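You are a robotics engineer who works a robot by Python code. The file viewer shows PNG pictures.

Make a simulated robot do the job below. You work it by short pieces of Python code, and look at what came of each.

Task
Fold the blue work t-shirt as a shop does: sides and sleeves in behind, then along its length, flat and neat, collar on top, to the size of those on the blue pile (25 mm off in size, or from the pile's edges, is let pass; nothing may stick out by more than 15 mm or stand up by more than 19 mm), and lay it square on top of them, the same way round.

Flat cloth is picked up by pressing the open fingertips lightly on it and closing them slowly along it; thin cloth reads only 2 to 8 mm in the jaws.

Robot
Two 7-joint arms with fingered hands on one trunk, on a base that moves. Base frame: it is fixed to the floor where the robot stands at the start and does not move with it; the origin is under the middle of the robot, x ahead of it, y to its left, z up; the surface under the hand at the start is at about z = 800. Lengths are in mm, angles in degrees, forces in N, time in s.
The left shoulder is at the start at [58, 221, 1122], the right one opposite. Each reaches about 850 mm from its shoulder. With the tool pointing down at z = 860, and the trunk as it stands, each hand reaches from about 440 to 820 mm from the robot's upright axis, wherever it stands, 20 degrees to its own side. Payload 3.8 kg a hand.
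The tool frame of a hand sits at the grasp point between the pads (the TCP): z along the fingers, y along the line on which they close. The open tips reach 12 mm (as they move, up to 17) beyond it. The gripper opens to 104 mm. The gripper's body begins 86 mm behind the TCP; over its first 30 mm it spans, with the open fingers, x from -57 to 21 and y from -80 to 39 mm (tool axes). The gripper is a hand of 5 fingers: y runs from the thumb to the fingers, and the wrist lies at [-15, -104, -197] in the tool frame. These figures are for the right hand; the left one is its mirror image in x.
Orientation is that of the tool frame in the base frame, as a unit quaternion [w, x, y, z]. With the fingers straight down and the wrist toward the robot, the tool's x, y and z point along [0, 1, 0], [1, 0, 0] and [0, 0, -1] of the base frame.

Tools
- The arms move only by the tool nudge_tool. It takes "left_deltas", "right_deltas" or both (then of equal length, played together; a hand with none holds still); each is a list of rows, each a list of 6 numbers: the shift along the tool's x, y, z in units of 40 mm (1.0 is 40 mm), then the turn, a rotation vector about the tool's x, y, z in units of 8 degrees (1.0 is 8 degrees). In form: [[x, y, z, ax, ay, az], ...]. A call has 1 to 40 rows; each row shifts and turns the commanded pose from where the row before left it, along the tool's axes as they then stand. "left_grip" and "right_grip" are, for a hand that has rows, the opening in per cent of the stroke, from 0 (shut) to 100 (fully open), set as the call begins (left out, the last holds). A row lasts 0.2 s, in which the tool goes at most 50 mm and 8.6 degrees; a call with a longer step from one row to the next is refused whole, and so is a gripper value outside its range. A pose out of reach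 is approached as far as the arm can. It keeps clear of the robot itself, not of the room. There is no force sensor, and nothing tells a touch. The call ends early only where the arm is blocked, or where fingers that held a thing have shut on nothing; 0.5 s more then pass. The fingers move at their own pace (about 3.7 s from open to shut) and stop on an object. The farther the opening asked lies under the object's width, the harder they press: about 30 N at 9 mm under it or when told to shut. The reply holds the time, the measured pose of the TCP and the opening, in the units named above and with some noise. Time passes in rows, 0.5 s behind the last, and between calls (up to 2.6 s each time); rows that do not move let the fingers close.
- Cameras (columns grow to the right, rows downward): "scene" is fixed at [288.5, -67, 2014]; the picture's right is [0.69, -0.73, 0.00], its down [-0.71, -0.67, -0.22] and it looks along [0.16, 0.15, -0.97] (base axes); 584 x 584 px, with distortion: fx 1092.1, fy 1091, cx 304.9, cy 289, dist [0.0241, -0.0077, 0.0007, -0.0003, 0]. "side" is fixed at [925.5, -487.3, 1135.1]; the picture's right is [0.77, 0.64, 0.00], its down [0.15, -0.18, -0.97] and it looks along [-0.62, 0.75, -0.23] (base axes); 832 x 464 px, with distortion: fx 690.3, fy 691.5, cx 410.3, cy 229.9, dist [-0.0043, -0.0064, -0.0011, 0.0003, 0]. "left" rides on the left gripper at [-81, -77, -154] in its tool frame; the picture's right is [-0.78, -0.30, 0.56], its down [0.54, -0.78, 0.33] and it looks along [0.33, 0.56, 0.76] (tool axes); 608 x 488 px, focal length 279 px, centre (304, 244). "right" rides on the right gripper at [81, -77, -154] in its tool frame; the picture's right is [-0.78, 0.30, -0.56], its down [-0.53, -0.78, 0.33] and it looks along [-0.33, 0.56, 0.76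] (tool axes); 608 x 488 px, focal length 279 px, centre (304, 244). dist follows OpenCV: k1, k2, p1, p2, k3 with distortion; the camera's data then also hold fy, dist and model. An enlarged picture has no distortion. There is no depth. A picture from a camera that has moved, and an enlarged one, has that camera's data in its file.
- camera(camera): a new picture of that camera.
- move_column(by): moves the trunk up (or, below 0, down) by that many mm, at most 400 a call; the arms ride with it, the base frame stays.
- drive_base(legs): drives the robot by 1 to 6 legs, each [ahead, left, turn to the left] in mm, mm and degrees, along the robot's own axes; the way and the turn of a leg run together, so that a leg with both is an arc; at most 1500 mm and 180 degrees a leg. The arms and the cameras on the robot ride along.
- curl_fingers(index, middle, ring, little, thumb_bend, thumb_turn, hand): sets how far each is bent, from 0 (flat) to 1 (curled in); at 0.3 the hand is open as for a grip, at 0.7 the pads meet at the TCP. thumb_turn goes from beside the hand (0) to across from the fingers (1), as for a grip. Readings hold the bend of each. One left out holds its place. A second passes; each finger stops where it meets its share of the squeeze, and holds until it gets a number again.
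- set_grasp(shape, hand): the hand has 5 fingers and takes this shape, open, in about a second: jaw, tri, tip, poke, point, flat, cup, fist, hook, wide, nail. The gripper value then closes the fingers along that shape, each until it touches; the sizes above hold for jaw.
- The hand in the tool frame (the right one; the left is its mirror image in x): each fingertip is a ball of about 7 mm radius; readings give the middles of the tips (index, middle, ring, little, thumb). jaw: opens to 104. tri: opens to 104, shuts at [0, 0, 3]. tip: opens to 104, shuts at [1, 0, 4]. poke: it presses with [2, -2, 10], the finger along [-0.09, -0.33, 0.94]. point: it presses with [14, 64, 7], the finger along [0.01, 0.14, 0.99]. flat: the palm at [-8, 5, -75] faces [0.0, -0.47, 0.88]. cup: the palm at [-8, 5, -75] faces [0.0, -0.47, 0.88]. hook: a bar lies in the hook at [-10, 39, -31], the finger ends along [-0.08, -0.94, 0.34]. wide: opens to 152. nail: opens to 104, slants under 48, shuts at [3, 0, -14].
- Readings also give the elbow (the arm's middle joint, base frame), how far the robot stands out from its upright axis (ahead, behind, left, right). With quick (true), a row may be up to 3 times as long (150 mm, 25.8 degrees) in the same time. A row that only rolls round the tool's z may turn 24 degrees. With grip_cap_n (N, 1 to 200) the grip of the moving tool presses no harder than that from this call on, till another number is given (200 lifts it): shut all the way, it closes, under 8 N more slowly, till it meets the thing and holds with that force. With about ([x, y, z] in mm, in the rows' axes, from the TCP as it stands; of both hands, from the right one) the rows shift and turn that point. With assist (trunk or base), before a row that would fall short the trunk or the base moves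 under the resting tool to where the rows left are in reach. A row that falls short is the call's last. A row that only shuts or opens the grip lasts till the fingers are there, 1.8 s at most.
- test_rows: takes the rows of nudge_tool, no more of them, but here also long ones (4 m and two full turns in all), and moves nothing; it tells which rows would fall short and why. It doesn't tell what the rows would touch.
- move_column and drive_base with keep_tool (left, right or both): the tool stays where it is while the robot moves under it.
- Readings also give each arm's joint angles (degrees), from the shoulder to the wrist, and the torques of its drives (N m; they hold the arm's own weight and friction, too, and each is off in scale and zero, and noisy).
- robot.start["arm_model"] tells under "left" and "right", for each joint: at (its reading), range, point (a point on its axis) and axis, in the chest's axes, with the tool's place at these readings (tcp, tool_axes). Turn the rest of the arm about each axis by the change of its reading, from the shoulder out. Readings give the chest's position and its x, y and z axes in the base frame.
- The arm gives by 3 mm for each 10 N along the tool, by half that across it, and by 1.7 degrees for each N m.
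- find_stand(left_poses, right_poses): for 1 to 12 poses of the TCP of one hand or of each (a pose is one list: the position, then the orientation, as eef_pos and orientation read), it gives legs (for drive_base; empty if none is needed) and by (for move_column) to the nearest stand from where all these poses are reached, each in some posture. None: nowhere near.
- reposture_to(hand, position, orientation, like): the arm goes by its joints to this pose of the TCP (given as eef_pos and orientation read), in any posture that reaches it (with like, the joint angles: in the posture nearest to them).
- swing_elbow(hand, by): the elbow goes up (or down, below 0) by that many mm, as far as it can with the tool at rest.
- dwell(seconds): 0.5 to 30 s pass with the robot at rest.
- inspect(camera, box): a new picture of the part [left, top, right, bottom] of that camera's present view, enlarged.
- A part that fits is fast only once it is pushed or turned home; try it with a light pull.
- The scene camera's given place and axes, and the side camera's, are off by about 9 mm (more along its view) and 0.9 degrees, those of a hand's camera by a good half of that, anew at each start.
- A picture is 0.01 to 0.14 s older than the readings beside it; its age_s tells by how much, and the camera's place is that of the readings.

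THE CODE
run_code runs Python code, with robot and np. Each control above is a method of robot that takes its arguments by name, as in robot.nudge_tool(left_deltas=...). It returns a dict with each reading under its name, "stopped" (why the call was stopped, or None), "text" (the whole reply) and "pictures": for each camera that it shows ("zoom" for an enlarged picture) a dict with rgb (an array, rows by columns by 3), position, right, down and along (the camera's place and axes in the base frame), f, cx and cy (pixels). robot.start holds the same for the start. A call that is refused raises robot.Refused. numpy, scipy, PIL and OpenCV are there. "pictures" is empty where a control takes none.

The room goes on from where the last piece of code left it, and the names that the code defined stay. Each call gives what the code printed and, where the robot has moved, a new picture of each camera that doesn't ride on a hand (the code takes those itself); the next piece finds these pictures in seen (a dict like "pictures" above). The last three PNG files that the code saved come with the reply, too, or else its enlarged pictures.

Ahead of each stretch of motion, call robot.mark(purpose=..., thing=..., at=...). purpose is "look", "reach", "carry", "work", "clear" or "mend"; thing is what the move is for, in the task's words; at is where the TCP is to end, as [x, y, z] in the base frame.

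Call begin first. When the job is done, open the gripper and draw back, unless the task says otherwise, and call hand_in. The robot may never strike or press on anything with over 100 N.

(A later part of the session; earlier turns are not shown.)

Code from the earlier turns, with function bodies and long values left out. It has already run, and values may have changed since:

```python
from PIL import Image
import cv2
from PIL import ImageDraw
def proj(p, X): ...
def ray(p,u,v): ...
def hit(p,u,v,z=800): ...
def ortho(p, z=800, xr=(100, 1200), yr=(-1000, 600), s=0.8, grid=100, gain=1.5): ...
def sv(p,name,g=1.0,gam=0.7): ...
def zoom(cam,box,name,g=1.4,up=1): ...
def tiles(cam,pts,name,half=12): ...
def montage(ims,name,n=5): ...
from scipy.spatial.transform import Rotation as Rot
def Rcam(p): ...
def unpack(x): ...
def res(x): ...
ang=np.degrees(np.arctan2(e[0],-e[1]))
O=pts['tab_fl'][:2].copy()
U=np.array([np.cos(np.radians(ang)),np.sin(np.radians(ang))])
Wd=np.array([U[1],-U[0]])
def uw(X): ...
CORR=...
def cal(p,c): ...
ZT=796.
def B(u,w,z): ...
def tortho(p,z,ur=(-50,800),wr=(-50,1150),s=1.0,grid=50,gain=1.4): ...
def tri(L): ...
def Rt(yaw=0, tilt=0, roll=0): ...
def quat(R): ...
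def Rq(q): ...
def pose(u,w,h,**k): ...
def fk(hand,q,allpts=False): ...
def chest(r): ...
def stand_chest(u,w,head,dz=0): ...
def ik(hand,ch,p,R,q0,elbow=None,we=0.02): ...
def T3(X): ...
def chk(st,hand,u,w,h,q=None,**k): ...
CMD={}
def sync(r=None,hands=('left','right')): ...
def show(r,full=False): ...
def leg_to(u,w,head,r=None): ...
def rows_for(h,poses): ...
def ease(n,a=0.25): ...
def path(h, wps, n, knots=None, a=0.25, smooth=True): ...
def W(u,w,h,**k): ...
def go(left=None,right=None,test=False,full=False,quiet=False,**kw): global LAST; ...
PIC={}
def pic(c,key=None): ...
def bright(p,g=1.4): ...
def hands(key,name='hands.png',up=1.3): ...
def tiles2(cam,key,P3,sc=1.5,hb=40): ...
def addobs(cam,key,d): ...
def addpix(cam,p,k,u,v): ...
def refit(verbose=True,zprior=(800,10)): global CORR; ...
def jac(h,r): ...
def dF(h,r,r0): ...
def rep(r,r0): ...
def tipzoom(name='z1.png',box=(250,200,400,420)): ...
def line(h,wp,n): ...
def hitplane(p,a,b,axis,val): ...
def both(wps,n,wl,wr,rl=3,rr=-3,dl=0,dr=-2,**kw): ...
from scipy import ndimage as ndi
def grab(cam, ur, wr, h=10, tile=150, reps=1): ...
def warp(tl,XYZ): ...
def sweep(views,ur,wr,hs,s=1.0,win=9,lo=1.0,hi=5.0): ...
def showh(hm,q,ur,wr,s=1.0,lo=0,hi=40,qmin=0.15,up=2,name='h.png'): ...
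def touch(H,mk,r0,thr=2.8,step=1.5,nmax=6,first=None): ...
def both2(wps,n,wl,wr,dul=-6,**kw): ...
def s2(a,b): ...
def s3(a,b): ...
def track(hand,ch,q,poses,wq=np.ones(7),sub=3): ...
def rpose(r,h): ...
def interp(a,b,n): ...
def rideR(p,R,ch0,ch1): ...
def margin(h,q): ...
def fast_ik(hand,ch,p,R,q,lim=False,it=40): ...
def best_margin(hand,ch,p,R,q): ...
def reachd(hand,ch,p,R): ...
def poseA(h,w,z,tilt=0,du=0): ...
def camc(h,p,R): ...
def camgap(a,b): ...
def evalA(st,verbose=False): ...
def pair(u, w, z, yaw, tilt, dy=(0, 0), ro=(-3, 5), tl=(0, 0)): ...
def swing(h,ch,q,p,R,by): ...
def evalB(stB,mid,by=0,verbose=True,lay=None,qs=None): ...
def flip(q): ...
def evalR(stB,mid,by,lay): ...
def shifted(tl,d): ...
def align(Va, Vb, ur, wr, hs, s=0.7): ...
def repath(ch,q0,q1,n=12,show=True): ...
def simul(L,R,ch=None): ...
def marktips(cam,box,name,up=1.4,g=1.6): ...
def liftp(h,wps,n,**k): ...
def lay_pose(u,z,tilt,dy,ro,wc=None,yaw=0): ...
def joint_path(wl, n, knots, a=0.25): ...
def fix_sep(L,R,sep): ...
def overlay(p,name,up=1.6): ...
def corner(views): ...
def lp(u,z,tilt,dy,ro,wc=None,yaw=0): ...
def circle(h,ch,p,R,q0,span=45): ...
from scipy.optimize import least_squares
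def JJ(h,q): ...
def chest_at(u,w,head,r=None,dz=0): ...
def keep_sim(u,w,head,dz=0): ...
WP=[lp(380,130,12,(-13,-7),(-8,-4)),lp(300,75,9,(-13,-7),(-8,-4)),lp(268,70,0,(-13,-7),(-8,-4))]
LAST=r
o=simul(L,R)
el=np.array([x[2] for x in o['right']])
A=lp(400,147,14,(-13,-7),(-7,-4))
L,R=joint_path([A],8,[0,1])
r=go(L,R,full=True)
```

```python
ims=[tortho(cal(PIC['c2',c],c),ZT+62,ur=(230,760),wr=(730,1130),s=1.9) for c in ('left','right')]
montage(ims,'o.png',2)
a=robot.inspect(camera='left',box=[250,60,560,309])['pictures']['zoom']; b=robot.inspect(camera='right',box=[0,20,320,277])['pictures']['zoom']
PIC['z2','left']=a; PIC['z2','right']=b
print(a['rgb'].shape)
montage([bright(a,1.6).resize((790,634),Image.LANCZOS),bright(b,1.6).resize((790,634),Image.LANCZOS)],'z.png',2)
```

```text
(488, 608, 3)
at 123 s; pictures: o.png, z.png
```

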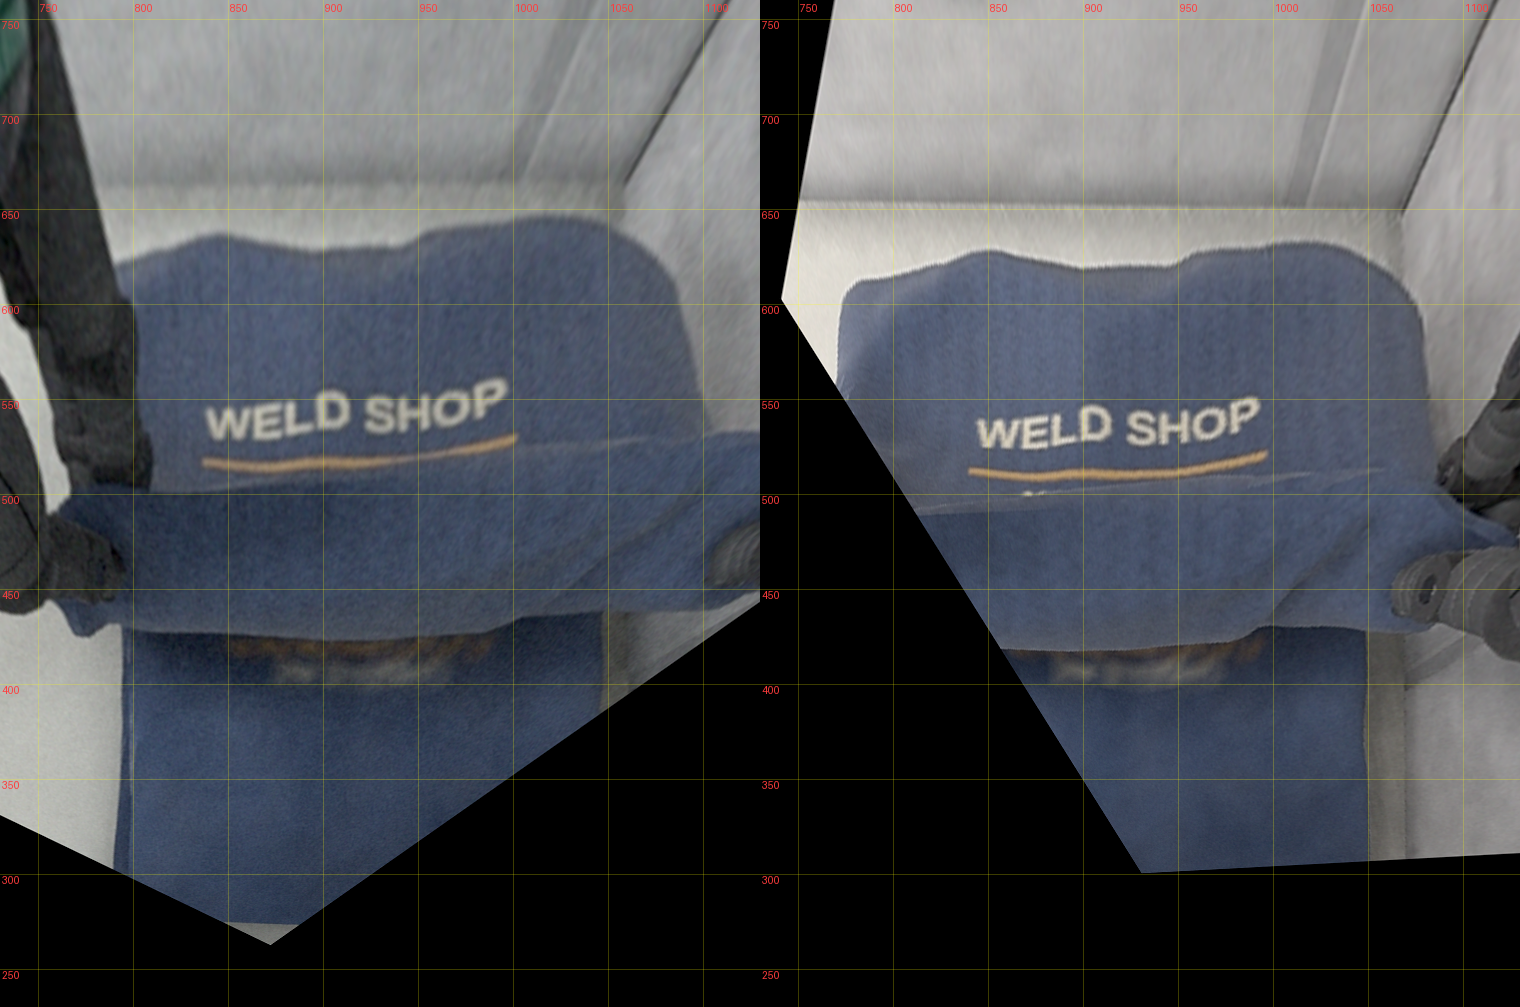

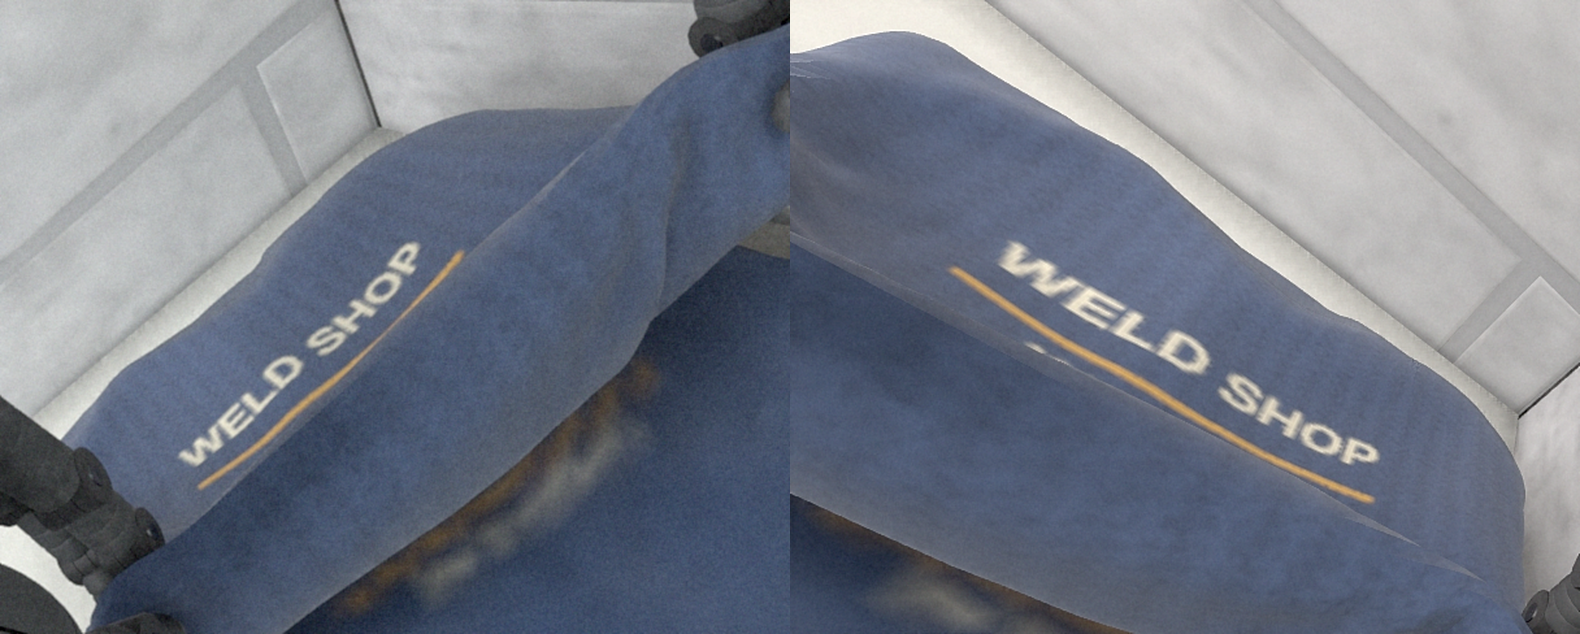

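```python
a,b=cal(PIC['z2','left'],'left'),cal(PIC['z2','right'],'right'); k=608/790
for nm,pa,pb in (('line left',(200,487),(952-790,271)),('line right',(462,254),(1372-790,499))):
    X,e=tri([(a,pa[0]*k,pa[1]*k),(b,pb[0]*k,pb[1]*k)]); print(nm,T3(X),np.round(e,1))
ur,wr=(440,660),(770,1080)
Va=grab('left',ur,wr,h=75,tile=120); Vb=grab('right',ur,wr,h=75,tile=120)
hs=np.arange(30,125,2.)
Vb2=align(Va,Vb,ur,wr,hs)
hm,q,_=sweep([Va,Vb2],ur,wr,hs); showh(hm,q,ur,wr,lo=40,hi=110,up=3)
print(list(PIC.keys()))
```

```text
line left [520.2 837.2  55.1] [1.9 1.9]
line right [514.4 993.3  71.4] [1.9 1.9]
offset 5.0 [0.28, 0.29, 0.29, 0.28, 0.29, 0.31, 0.32, 0.34, 0.39, 0.44, 0.47]
[('a', 'left'), ('a', 'right'), ('b', 'left'), ('b', 'right'), ('c', 'left'), ('c', 'right'), ('d', 'left'), ('d', 'right'), ('d', 'scene'), ('d', 'side'), ('e', 'left'), ('e', 'right'), ('e', 'scene'), ('e', 'side'), ('f', 'left'), ('f', 'right'), ('f', 'scene'), ('f', 'side'), ('g', 'side'), ('g', 'scene'), ('h', 'side'), ('h', 'scene'), ('h', 'left'), ('h', 'right'), ('i', 'side'), ('i', 'scene'), ('i', 'left'), ('i', 'right'), ('j', 'side'), ('j', 'scene'), ('j', 'left'), ('j', 'right'), ('k', 'left'), ('k', 'right'), ('l', 'scene'), ('m', 'side'), ('m', 'scene'), ('m', 'left'), ('m', 'right'), ('n', 'side'), ('n', 'scene'), ('o', 'side'), ('o', 'scene'), ('p', 'side'), ('p', 'scene'), ('p', 'left'), ('p', 'right'), ('q', 'side'), ('q', 'scene'), ('q', 'left'), ('q', 'right'), ('r', 'side'), ('r', 'scene'), ('s', 'side'), ('s', 'scene'), ('s', 'left'), ('s', 'right'), ('t', 'side'), ('t', 'scene'), ('t', 'left'), ('t', 'right'), ('u', 'left'), ('u', 'right'), ('u', 'scene'), ('v', 'left'), ('v', 'right'), ('w', 'scene'), ('x', 'left'), ('x', 'right'), ('x', 'side'), ('x', 'scene'), ('y', 'left'),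 ('y', 'right'), ('y', 'side'), ('y', 'scene'), ('z', 'left'), ('z', 'right'), ('z', 'side'), ('z2', 'left'), ('z2', 'right'), ('A', 'left'), ('A', 'right'), ('c1', 'left'), ('c1', 'right'), ('c2', 'left'), ('c2', 'right')]
at 123 s; pictures: h.png
```

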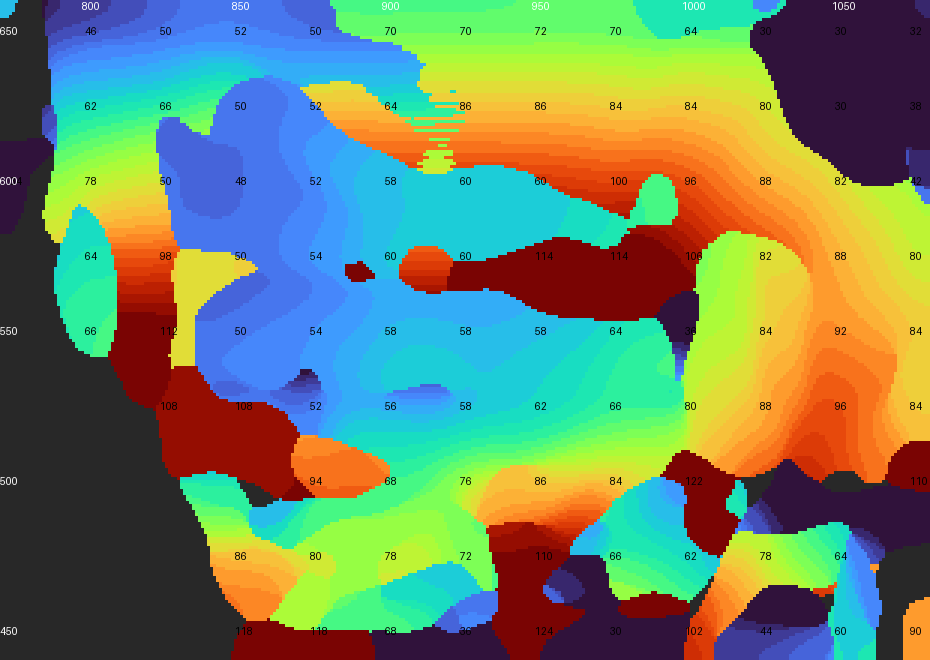

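```python
I1=tortho(PIC['w','scene'],ZT+12,ur=(200,620),wr=(-20,780),s=1.2)
I1.save('o.png')
ims=[tortho(cal(PIC[k,c],c),ZT+43,ur=(230,700),wr=(730,1130),s=1.3) for k,c in (('A','left'),('A','right'),('c1','right'))]
montage(ims,'o2.png',3)
```

```text
at 123 s; pictures: o.png, o2.png
```

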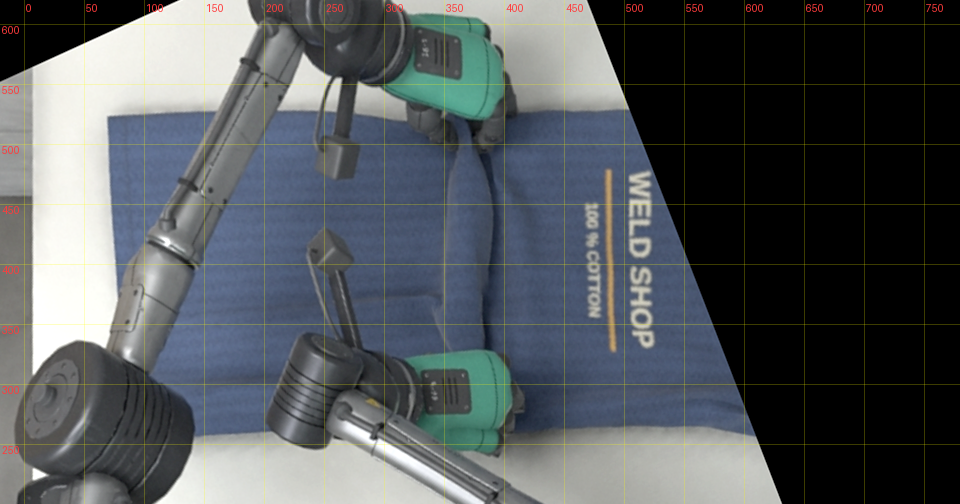

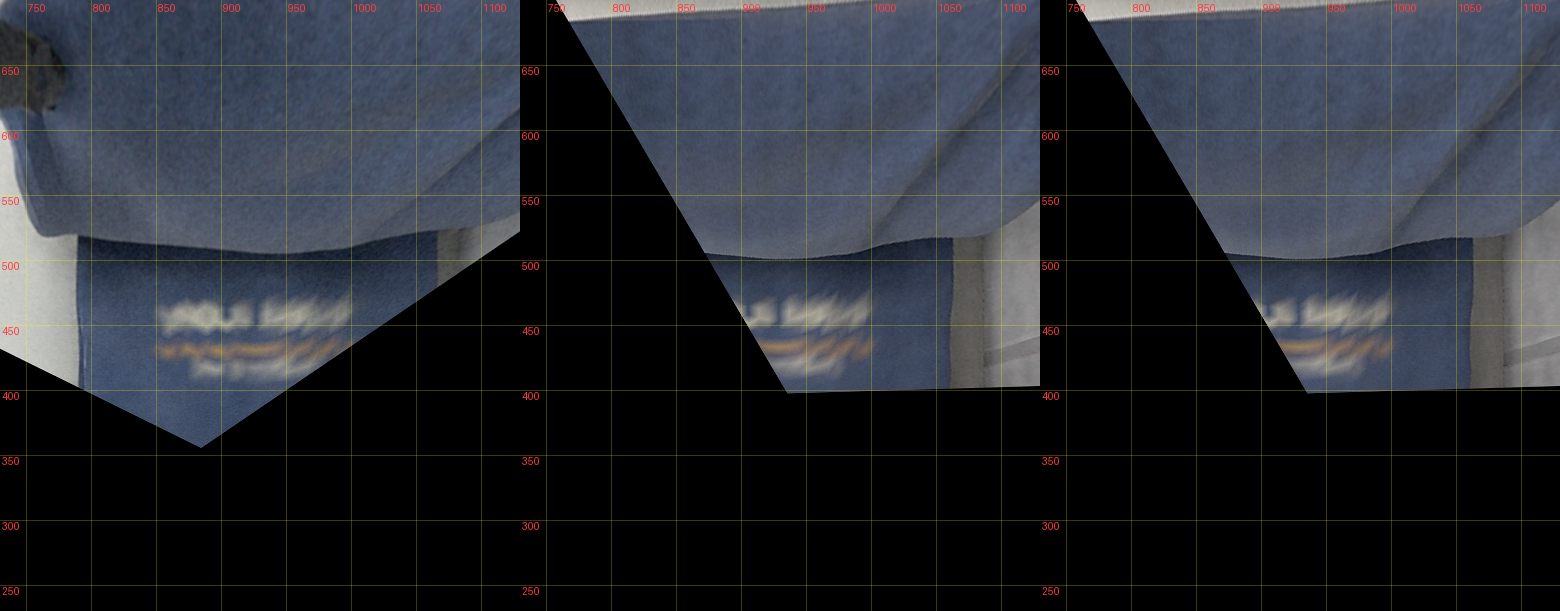

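```python
WP=[lp(355,102,12,(-13,-7),(-8,-4)),lp(312,80,10,(-13,-7),(-8,-4))]
print([camgap(a['left'],a['right']) for a in WP])
L,R=joint_path(WP,11,[0,0.55,1]); o=simul(L,R)
el=np.array([x[2] for x in o['right']]); print(el.round().tolist())
r=go(L,R,full=True)
hands('c3')
ims=[tortho(cal(PIC['c3',c],c),ZT+62,ur=(200,730),wr=(730,1130),s=1.9) for c in ('left','right')]
montage(ims,'o.png',2)
```

```text
[np.float64(82.87744885855221), np.float64(82.1629829123949)]
left max err 0.2 min margin 31 end q [ 70.  18. -74. 107.  20. -84.  77.] elbow [168. 412. 191.] max elbow w 424
right max err 0.2 min margin 28 end q [ 23.  22.   3. 116.  19. -82.   3.] elbow [-96. 994.  71.] max elbow w 994
[[-12.0, 993.0, 112.0], [-19.0, 993.0, 107.0], [-28.0, 993.0, 101.0], [-38.0, 993.0, 95.0], [-48.0, 993.0, 90.0], [-58.0, 993.0, 85.0], [-67.0, 994.0, 81.0], [-77.0, 994.0, 78.0], [-86.0, 994.0, 74.0], [-93.0, 994.0, 72.0], [-96.0, 994.0, 71.0]]
t 125.4 stopped None base [-186.2  641.4] -10.1 chest z 1129.1
left [311.8 804.8  80. ] w=0.0 elbow [168. 410. 191.] err [-0.2 -1.7  0. ] rot [ 0.1  0.1 -0. ]
   q [69.7, 18.6, -73.6, 107.0, 20.0, -84.4, 77.1] tq [13.17, -2.19, 7.01, 3.72, -0.6, 0.32, -0.05] 
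   tips [[-6.1, 9.5, 5.2], [9.8, 11.1, 6.0], [27.9, -0.4, 1.5], [43.0, 2.0, -11.5], [1.7, -7.4, 1.2]] bend [0.65, 0.65, 0.71, 0.72, 0.7, 1.0]
right [ 312.3 1025.4   81.5] w=0.0 elbow [-96. 995.  72.] err [ 0.3 -2.1  1.5] rot [-0.2 -0.1 -0.3]
   q [23.5, 22.4, 2.8, 116.6, 19.3, -82.4, 2.9] tq [9.82, 4.23, 3.56, 5.95, -0.19, 0.55, 0.01] 
   tips [[5.1, 11.4, 5.3], [-8.9, 5.3, 4.1], [-27.7, -0.6, 1.2], [-43.1, 1.1, -12.0], [7.9, -5.9, 2.1]] bend [0.64, 0.7, 0.72, 0.72, 0.7, 0.98]
at 126 s; pictures: scene, side, hands.png, o.png
```

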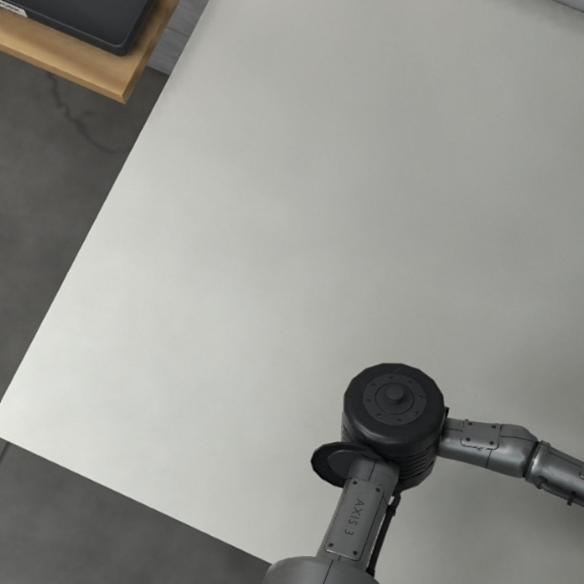

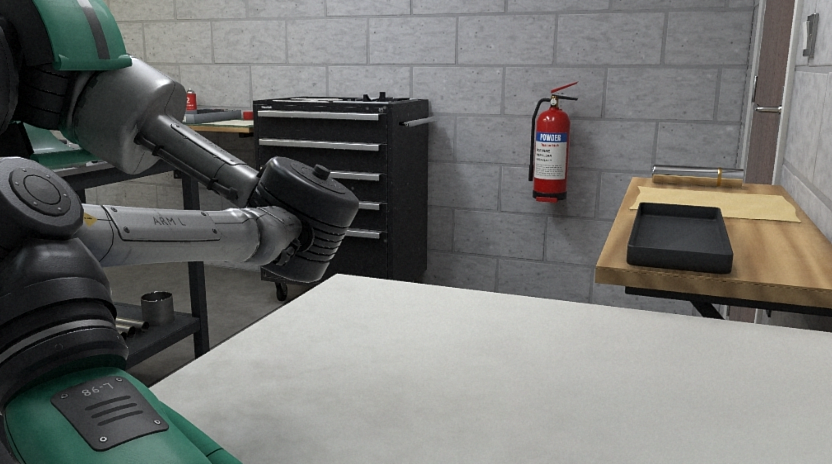

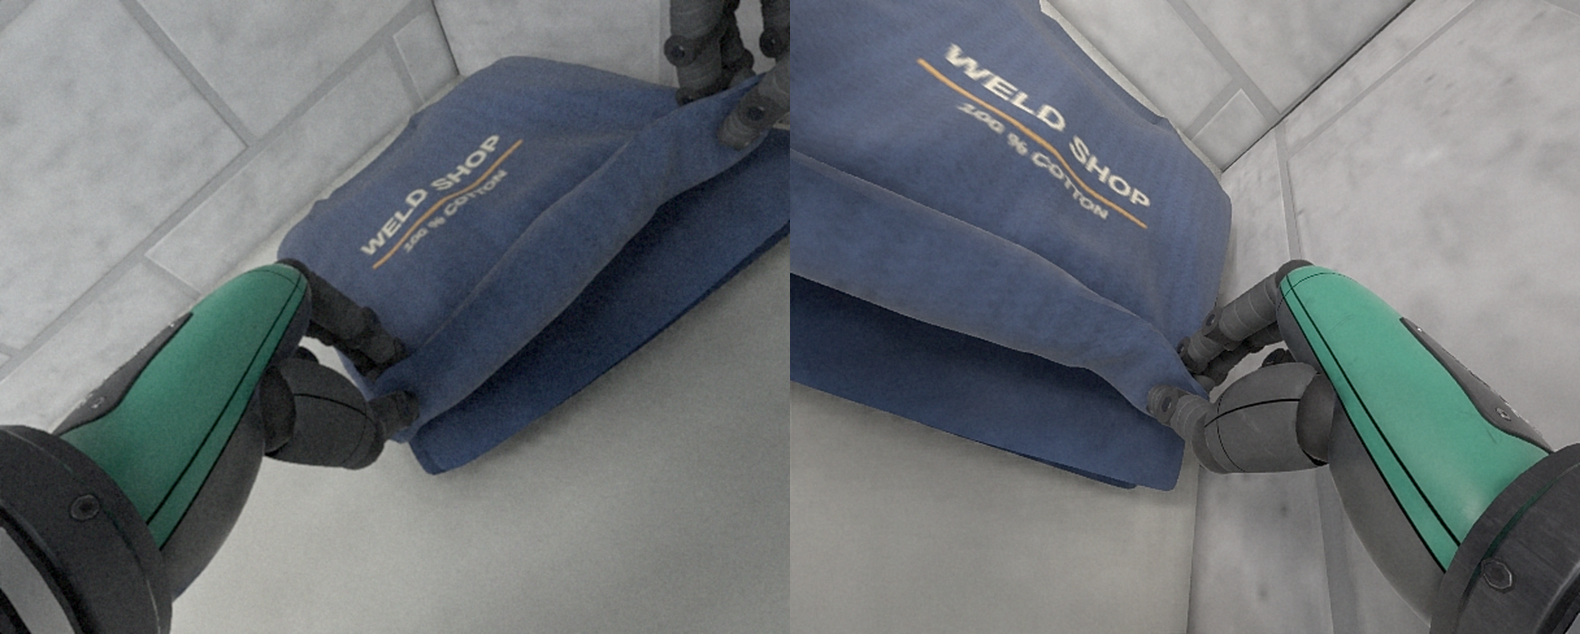

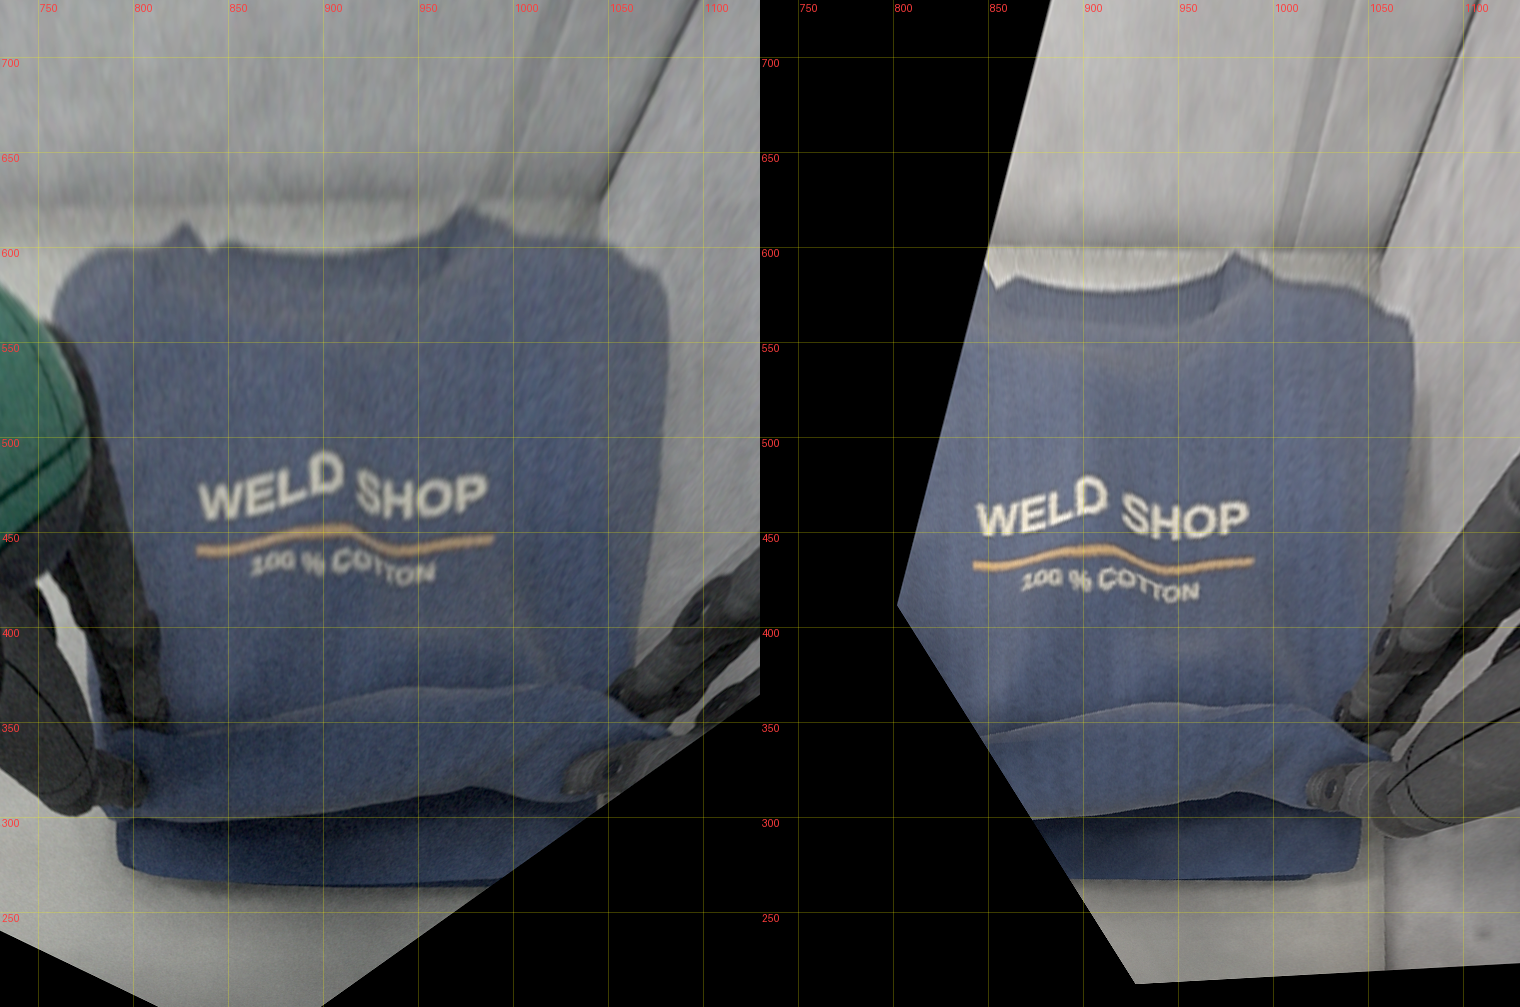

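```python
print(CORR)
def wallview(p,which,s=1.0):
    hs_=np.arange(330,-10,-1/s)
    if which=='back':
        a=np.arange(650,1110,1/s); Ag,Hg=np.meshgrid(a,hs_); Ug=np.full_like(Ag,750); Wg=Ag
    else:
        a=np.arange(760,250,-1/s); Ag,Hg=np.meshgrid(a,hs_); Ug=Ag; Wg=np.full_like(Ag,1100)
    XYZ=np.concatenate([O+Ug[...,None]*U+Wg[...,None]*Wd,(ZT+Hg)[...,None]],-1)
    uv,d=proj(p,XYZ); uv[d<=0]=-10
    im=cv2.remap(p['rgb'],uv[...,0].astype('f4'),uv[...,1].astype('f4'),cv2.INTER_CUBIC)
    return im,uv
keys=[(k,c) for c in ('left','right') for k in ('c1','c2','c3')]
for wh in ('back','right'):
    montage([bright({'rgb':wallview(cal(PIC[k],k[1]),wh)[0]},1.5) for k in keys],wh+'.png',3)
```

```text
{'scene': (array([ -4.18491993,   1.70851799, -11.87801357]), array([[ 0.9999635 ,  0.0015528 ,  0.00840181],
       [-0.00149603,  0.99997604, -0.00675915],
       [-0.00841211,  0.00674634,  0.99994186]])), 'side': (array([ 3.92805985, -0.77310439,  2.135103  ]), array([[ 0.99999565,  0.00254441, -0.0014887 ],
       [-0.002539  ,  0.99999022,  0.0036201 ],
       [ 0.0014979 , -0.0036163 ,  0.99999234]])), 'left': (array([-2.95670065, -6.27894953, -3.76227461]), array([[ 0.99998287,  0.00274535,  0.00516882],
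       [-0.00271988,  0.99998415, -0.00492973],
       [-0.00518227,  0.00491559,  0.99997449]])), 'right': (array([ 0.71379778, -4.06111203,  2.26775361]), array([[ 0.99989506,  0.01391626,  0.00402463],
       [-0.01391755,  0.9999031 ,  0.00029436],
       [-0.00402014, -0.00035034,  0.99999186]]))}
at 126 s; pictures: back.png, right.png
```

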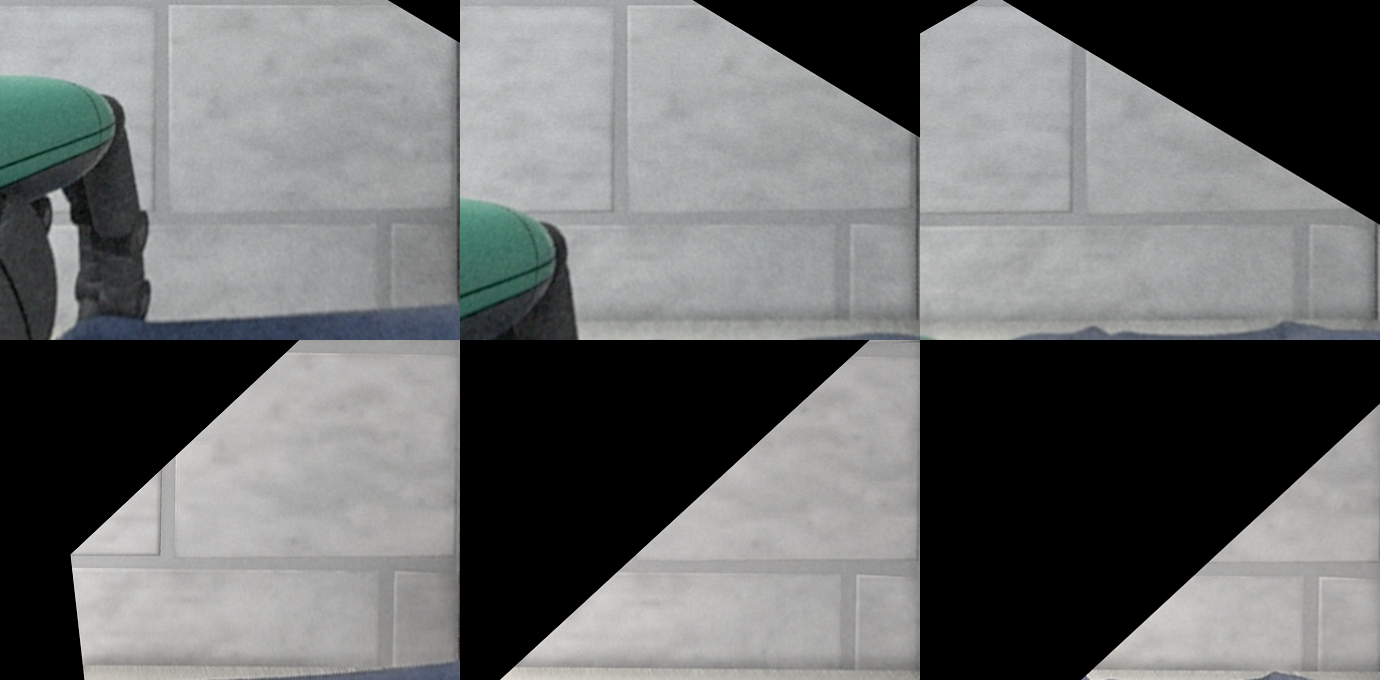

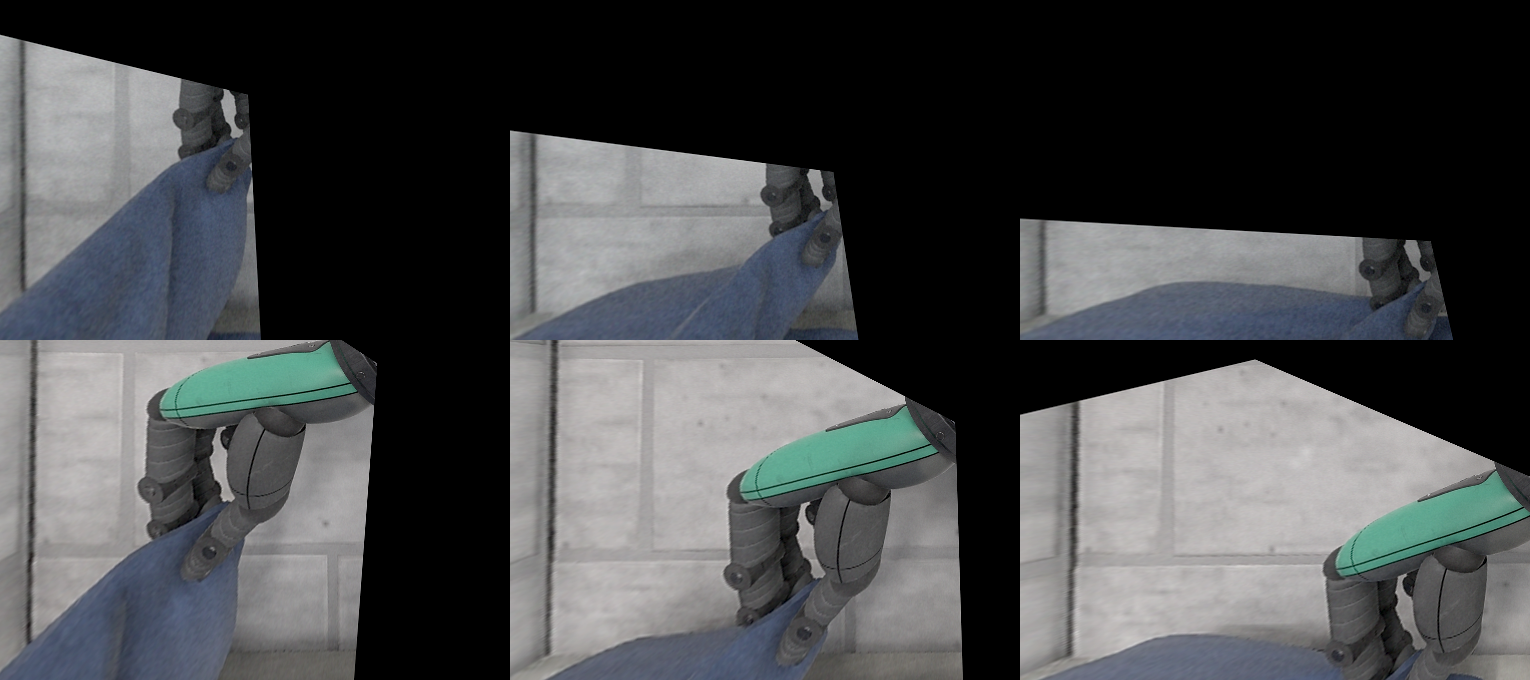

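```python
def hp(im,lo=1.2,hi=8):
    g=np.log(im.astype('f4').mean(2)+3); return cv2.GaussianBlur(g,(0,0),lo)-cv2.GaussianBlur(g,(0,0),hi)
def wallmask(im):
    f=im.astype('f4'); m=(f.mean(2)>70)&(f.max(2)-f.min(2)<18); return ndi.binary_erosion(ndi.binary_closing(m,iterations=1),iterations=6)
def wall_tracks(keys,ref_keys,half=20,srch=22,thr=0.72):
    tracks=[]
    for wh in ('back','right'):
        V={k:wallview(cal(PIC[k],k[1]),wh) for k in keys}; Hh={k:hp(V[k][0]) for k in keys}; M={k:wallmask(V[k][0]) for k in keys}
        for ref in ref_keys:
            for y in range(half+2,315-half,20):
                for x in range(half+2+(35 if wh=='right' else 0),Hh[ref].shape[1]-half-12,20):
                    if not M[ref][y-half:y+half+1,x-half:x+half+1].all(): continue
                    T=Hh[ref][y-half:y+half+1,x-half:x+half+1]
                    gx,gy=np.gradient(T); ev=np.linalg.eigvalsh([[(gx*gx).sum(),(gx*gy).sum()],[(gx*gy).sum(),(gy*gy).sum()]])
                    if ev[0]/ev[1]<0.12: continue
                    tr=[(ref,V[ref][1][y,x])]
                    for k in keys:
                        if k==ref: continue
                        y0,x0=max(0,y-half-srch),max(0,x-half-srch); S=Hh[k][y0:y+half+srch+1,x0:x+half+srch+1]
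                        c=cv2.matchTemplate(S,T,cv2.TM_CCOEFF_NORMED); i,j=np.unravel_index(c.argmax(),c.shape)
                        if c[i,j]<thr or i in (0,c.shape[0]-1) or j in (0,c.shape[1]-1): continue
                        yy,xx=y0+i+half,x0+j+half
                        if M[k][yy-half:yy+half+1,xx-half:xx+half+1].mean()<0.97: continue
                        dy=0.5*(c[i-1,j]-c[i+1,j])/(c[i-1,j]-2*c[i,j]+c[i+1,j]); dx=0.5*(c[i,j-1]-c[i,j+1])/(c[i,j-1]-2*c[i,j]+c[i,j+1])
                        tr.append((k,np.array([ndi.map_coordinates(V[k][1][...,a],[[yy+dy],[xx+dx]],order=1)[0] for a in (0,1)])))
                    if len(tr)>=2: tracks.append((wh,tr))
    return tracks
TR=wall_tracks(keys,[('c2','left'),('c2','right'),('c3','right'),('c3','left')])
print(len(TR),sum(t[0]=='back' for t in TR), sum(len({k[1] for k,_ in t[1]})==2 for t in TR))
a=robot.inspect(camera='left',box=[200,30,480,255])['pictures']['zoom']; b=robot.inspect(camera='right',box=[60,0,360,241])['pictures']['zoom']
PIC['z3','left']=a; PIC['z3','right']=b
montage([bright(a,1.6).resize((790,634),Image.LANCZOS),bright(b,1.6).resize((790,634),Image.LANCZOS)],'z.png',2)
```

```text
451 307 283
at 126 s; pictures: z.png
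```

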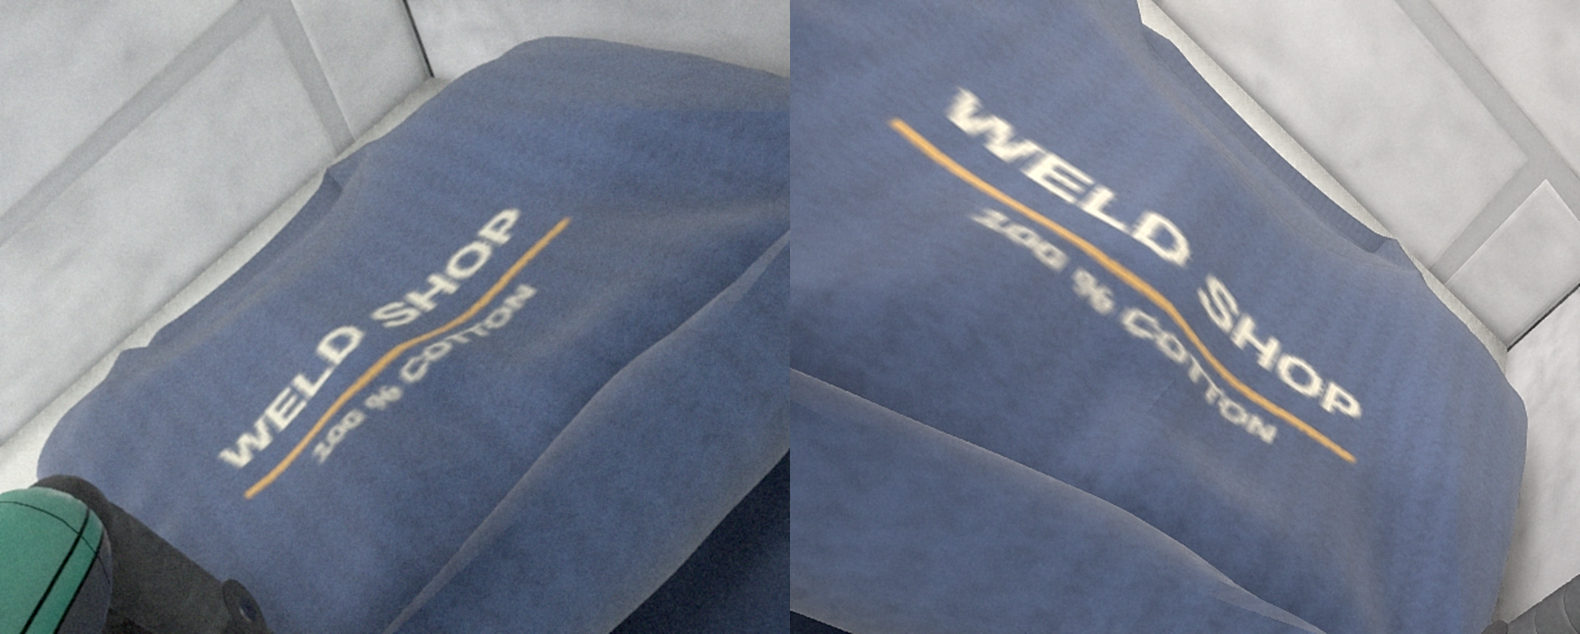

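```python
k=608/790
MAN=[[(('z3','left'),np.array(pa)*k),(('z3','right'),np.array([pb[0]-790,pb[1]])*k)] for pa,pb in (((247,497),(893,122)),((570,219),(1355,461)),((329,167),(1396,238)),((123,351),(1143,24)),((435,78),(1508,350)),((386,397),(1094,291)))]
MAN+=[[(('z2','left'),np.array(pa)*k),(('z2','right'),np.array([pb[0]-790,pb[1]])*k)] for pa,pb in (((200,487),(952,271)),((462,254),(1372,499)),((381,128),(1519,416)))]
CORR0={c:CORR[c] for c in CORR}
def setc(x):
    for i,c in enumerate(('left','right')):
        t,dR=CORR0[c]; CORR[c]=(t+x[6*i:6*i+3],dR@Rot.from_rotvec(np.radians(x[6*i+3:6*i+6])).as_matrix())
def resid(x,out=False):
    setc(x); C={kk:cal(PIC[kk],kk[1]) for kk in keys+[(a,b) for a in('z2','z3') for b in ('left','right')]}; res=[]; pts=[]
    for wh,tr in TR[::2]+[('m',m) for m in MAN]:
        X,_=tri([(C[kk],*uv) for kk,uv in tr]); pts.append((wh,T3(X),len({kk[1] for kk,_ in tr})))
        for kk,uv in tr:
            e=(proj(C[kk],X)[0]-uv)*279/C[kk]['f']; res+=list(e*(4 if wh=='m' else 1))
    if out: return np.array(res),pts
    return np.r_[res,x[:3]/1.0,x[3:6]/0.15,x[6:9]/1.5,x[9:12]/0.6]
s_=least_squares(resid,np.zeros(12),loss='soft_l1',f_scale=0.7,max_nfev=15)
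print(s_.x.round(2)); res,pts=resid(s_.x,True); print('median res',np.median(np.abs(res)),'before',np.median(np.abs(resid(np.zeros(12),True)[0]))); setc(s_.x)
bk=np.array([p[1] for p in pts if p[0]=='back' and p[2]==2]); rt=np.array([p[1] for p in pts if p[0]=='right' and p[2]==2])
print('back wall u',np.percentile(bk[:,0],[25,50,75]),'right wall w',np.percentile(rt[:,1],[25,50,75]) if len(rt) else None)
for p in pts:
    if p[0]=='m': print(p[1])
ur,wr=(260,660),(770,1090)
Va=grab('left',ur,wr,h=70,tile=120); Vb=grab('right',ur,wr,h=70,tile=120)
hs=np.arange(36,116,2.)
Vb2=align(Va,Vb,ur,wr,hs)
hm,q,_=sweep([Va,Vb2],ur,wr,hs); showh(hm,q,ur,wr,lo=40,hi=110,up=3,qmin=0.25)
```

```text
[ 0.01  0.16  3.75 -0.1   0.    0.3   3.66  0.12 -4.28  0.72 -0.23 -0.51]
median res 0.15304388745938063 before 1.005208882754674
back wall u [756.175 758.25  759.825] right wall w [1111.65  1113.45  1114.025]
[447.7 832.7  53.8]
[457.3 995.7  50.8]
[648.1 982.3  47.6]
[699.5 826.1  18.3]
[ 758.9 1111.9    0.7]
[435.  895.2  58.2]
[513.6 836.4  62.3]
[523.4 995.6  64.3]
[ 751.3 1107.4    4.3]
offset 1.0 [0.22, 0.23, 0.24, 0.25, 0.31, 0.42, 0.43, 0.35, 0.28, 0.25, 0.23]
at 126 s; pictures: h.png
```

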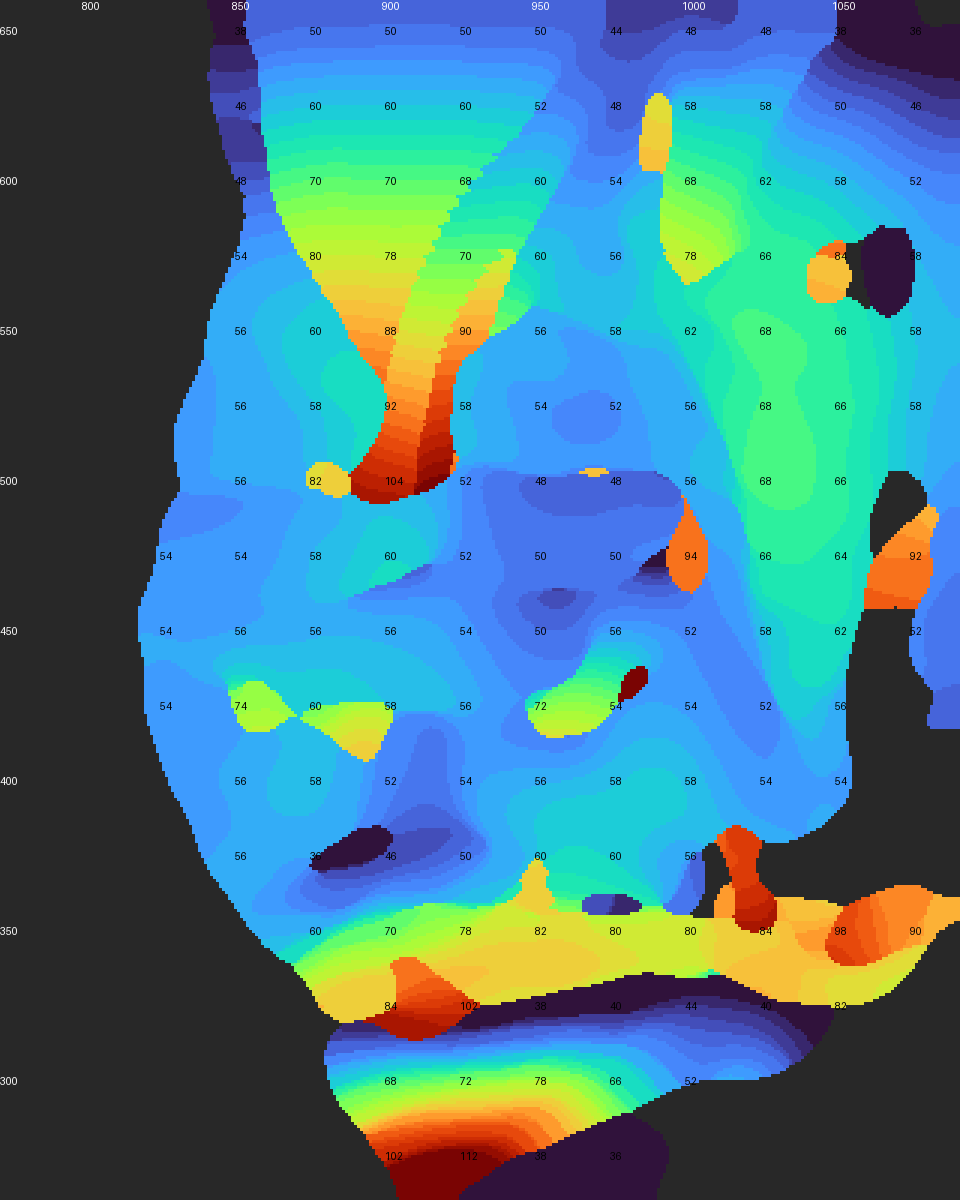

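```python
def mosaic(tl,h,ur,wr,s=2.0,gain=1.7,grid=25):
    us=ur[1]-np.arange(int((ur[1]-ur[0])*s))/s; ws=wr[0]+np.arange(int((wr[1]-wr[0])*s))/s
    Wg,Ug=np.meshgrid(ws,us); XYZ=np.concatenate([O+Ug[...,None]*U+Wg[...,None]*Wd,(ZT+h+0*Ug)[...,None]],-1)
    acc=np.zeros(Ug.shape+(3,),'f4'); wt=np.zeros(Ug.shape,'f4')
    for z in tl:
        uv,d=proj(z,XYZ); u=uv[...,0].astype('f4'); v=uv[...,1].astype('f4'); H_,W_=z['rgb'].shape[:2]
        m=(np.clip(np.minimum(np.minimum(u,W_-1-u),np.minimum(v,H_-1-v))/25,0,1)*(d>0)).astype('f4')
        acc+=m[...,None]*cv2.remap(cv2.GaussianBlur(z['rgb'].astype('f4'),(0,0),0.8),u,v,cv2.INTER_LINEAR); wt+=m
    im=acc/np.maximum(wt,1e-6)[...,None]; I=Image.fromarray((255*np.clip(im/255*gain,0,1)**0.8).astype('u1')); D=ImageDraw.Draw(I,'RGBA')
    for x in np.arange(np.ceil(ur[0]/grid)*grid,ur[1],grid):
        r_=(ur[1]-x)*s; D.line([(0,r_),(I.width,r_)],fill=(255,255,0,55 if x%50==0 else 22))
        if x%50==0: D.text((2,r_),str(int(x)),fill=(255,60,60,255))
    for y in np.arange(np.ceil(wr[0]/grid)*grid,wr[1],grid):
        c_=(y-wr[0])*s; D.line([(c_,0),(c_,I.height)],fill=(255,255,0,55 if y%50==0 else 22))
        if y%50==0: D.text((c_+2,2),str(int(y)),fill=(255,60,60,255))
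    return I
ur,wr=(240,690),(730,1120)
Va=grab('left',ur,wr,h=55,tile=150); Vb=grab('right',ur,wr,h=55,tile=150)
print(T3(Va[0]['position']),T3(Vb[0]['position']))
montage([mosaic(Va,55,ur,wr),mosaic(Vb,55,ur,wr)],'o.png',2)
ims=[tortho(cal(PIC[k_,c],c),ZT+40,ur=(240,690),wr=(730,1120),s=1.3) for k_,c in (('c1','left'),('c1','right'),('c3','right'))]
montage(ims,'o2.png',3)
```

```text
[200.4 839.1 233.6] [224.8 921.3 220.3]
at 126 s; pictures: o.png, o2.png
```

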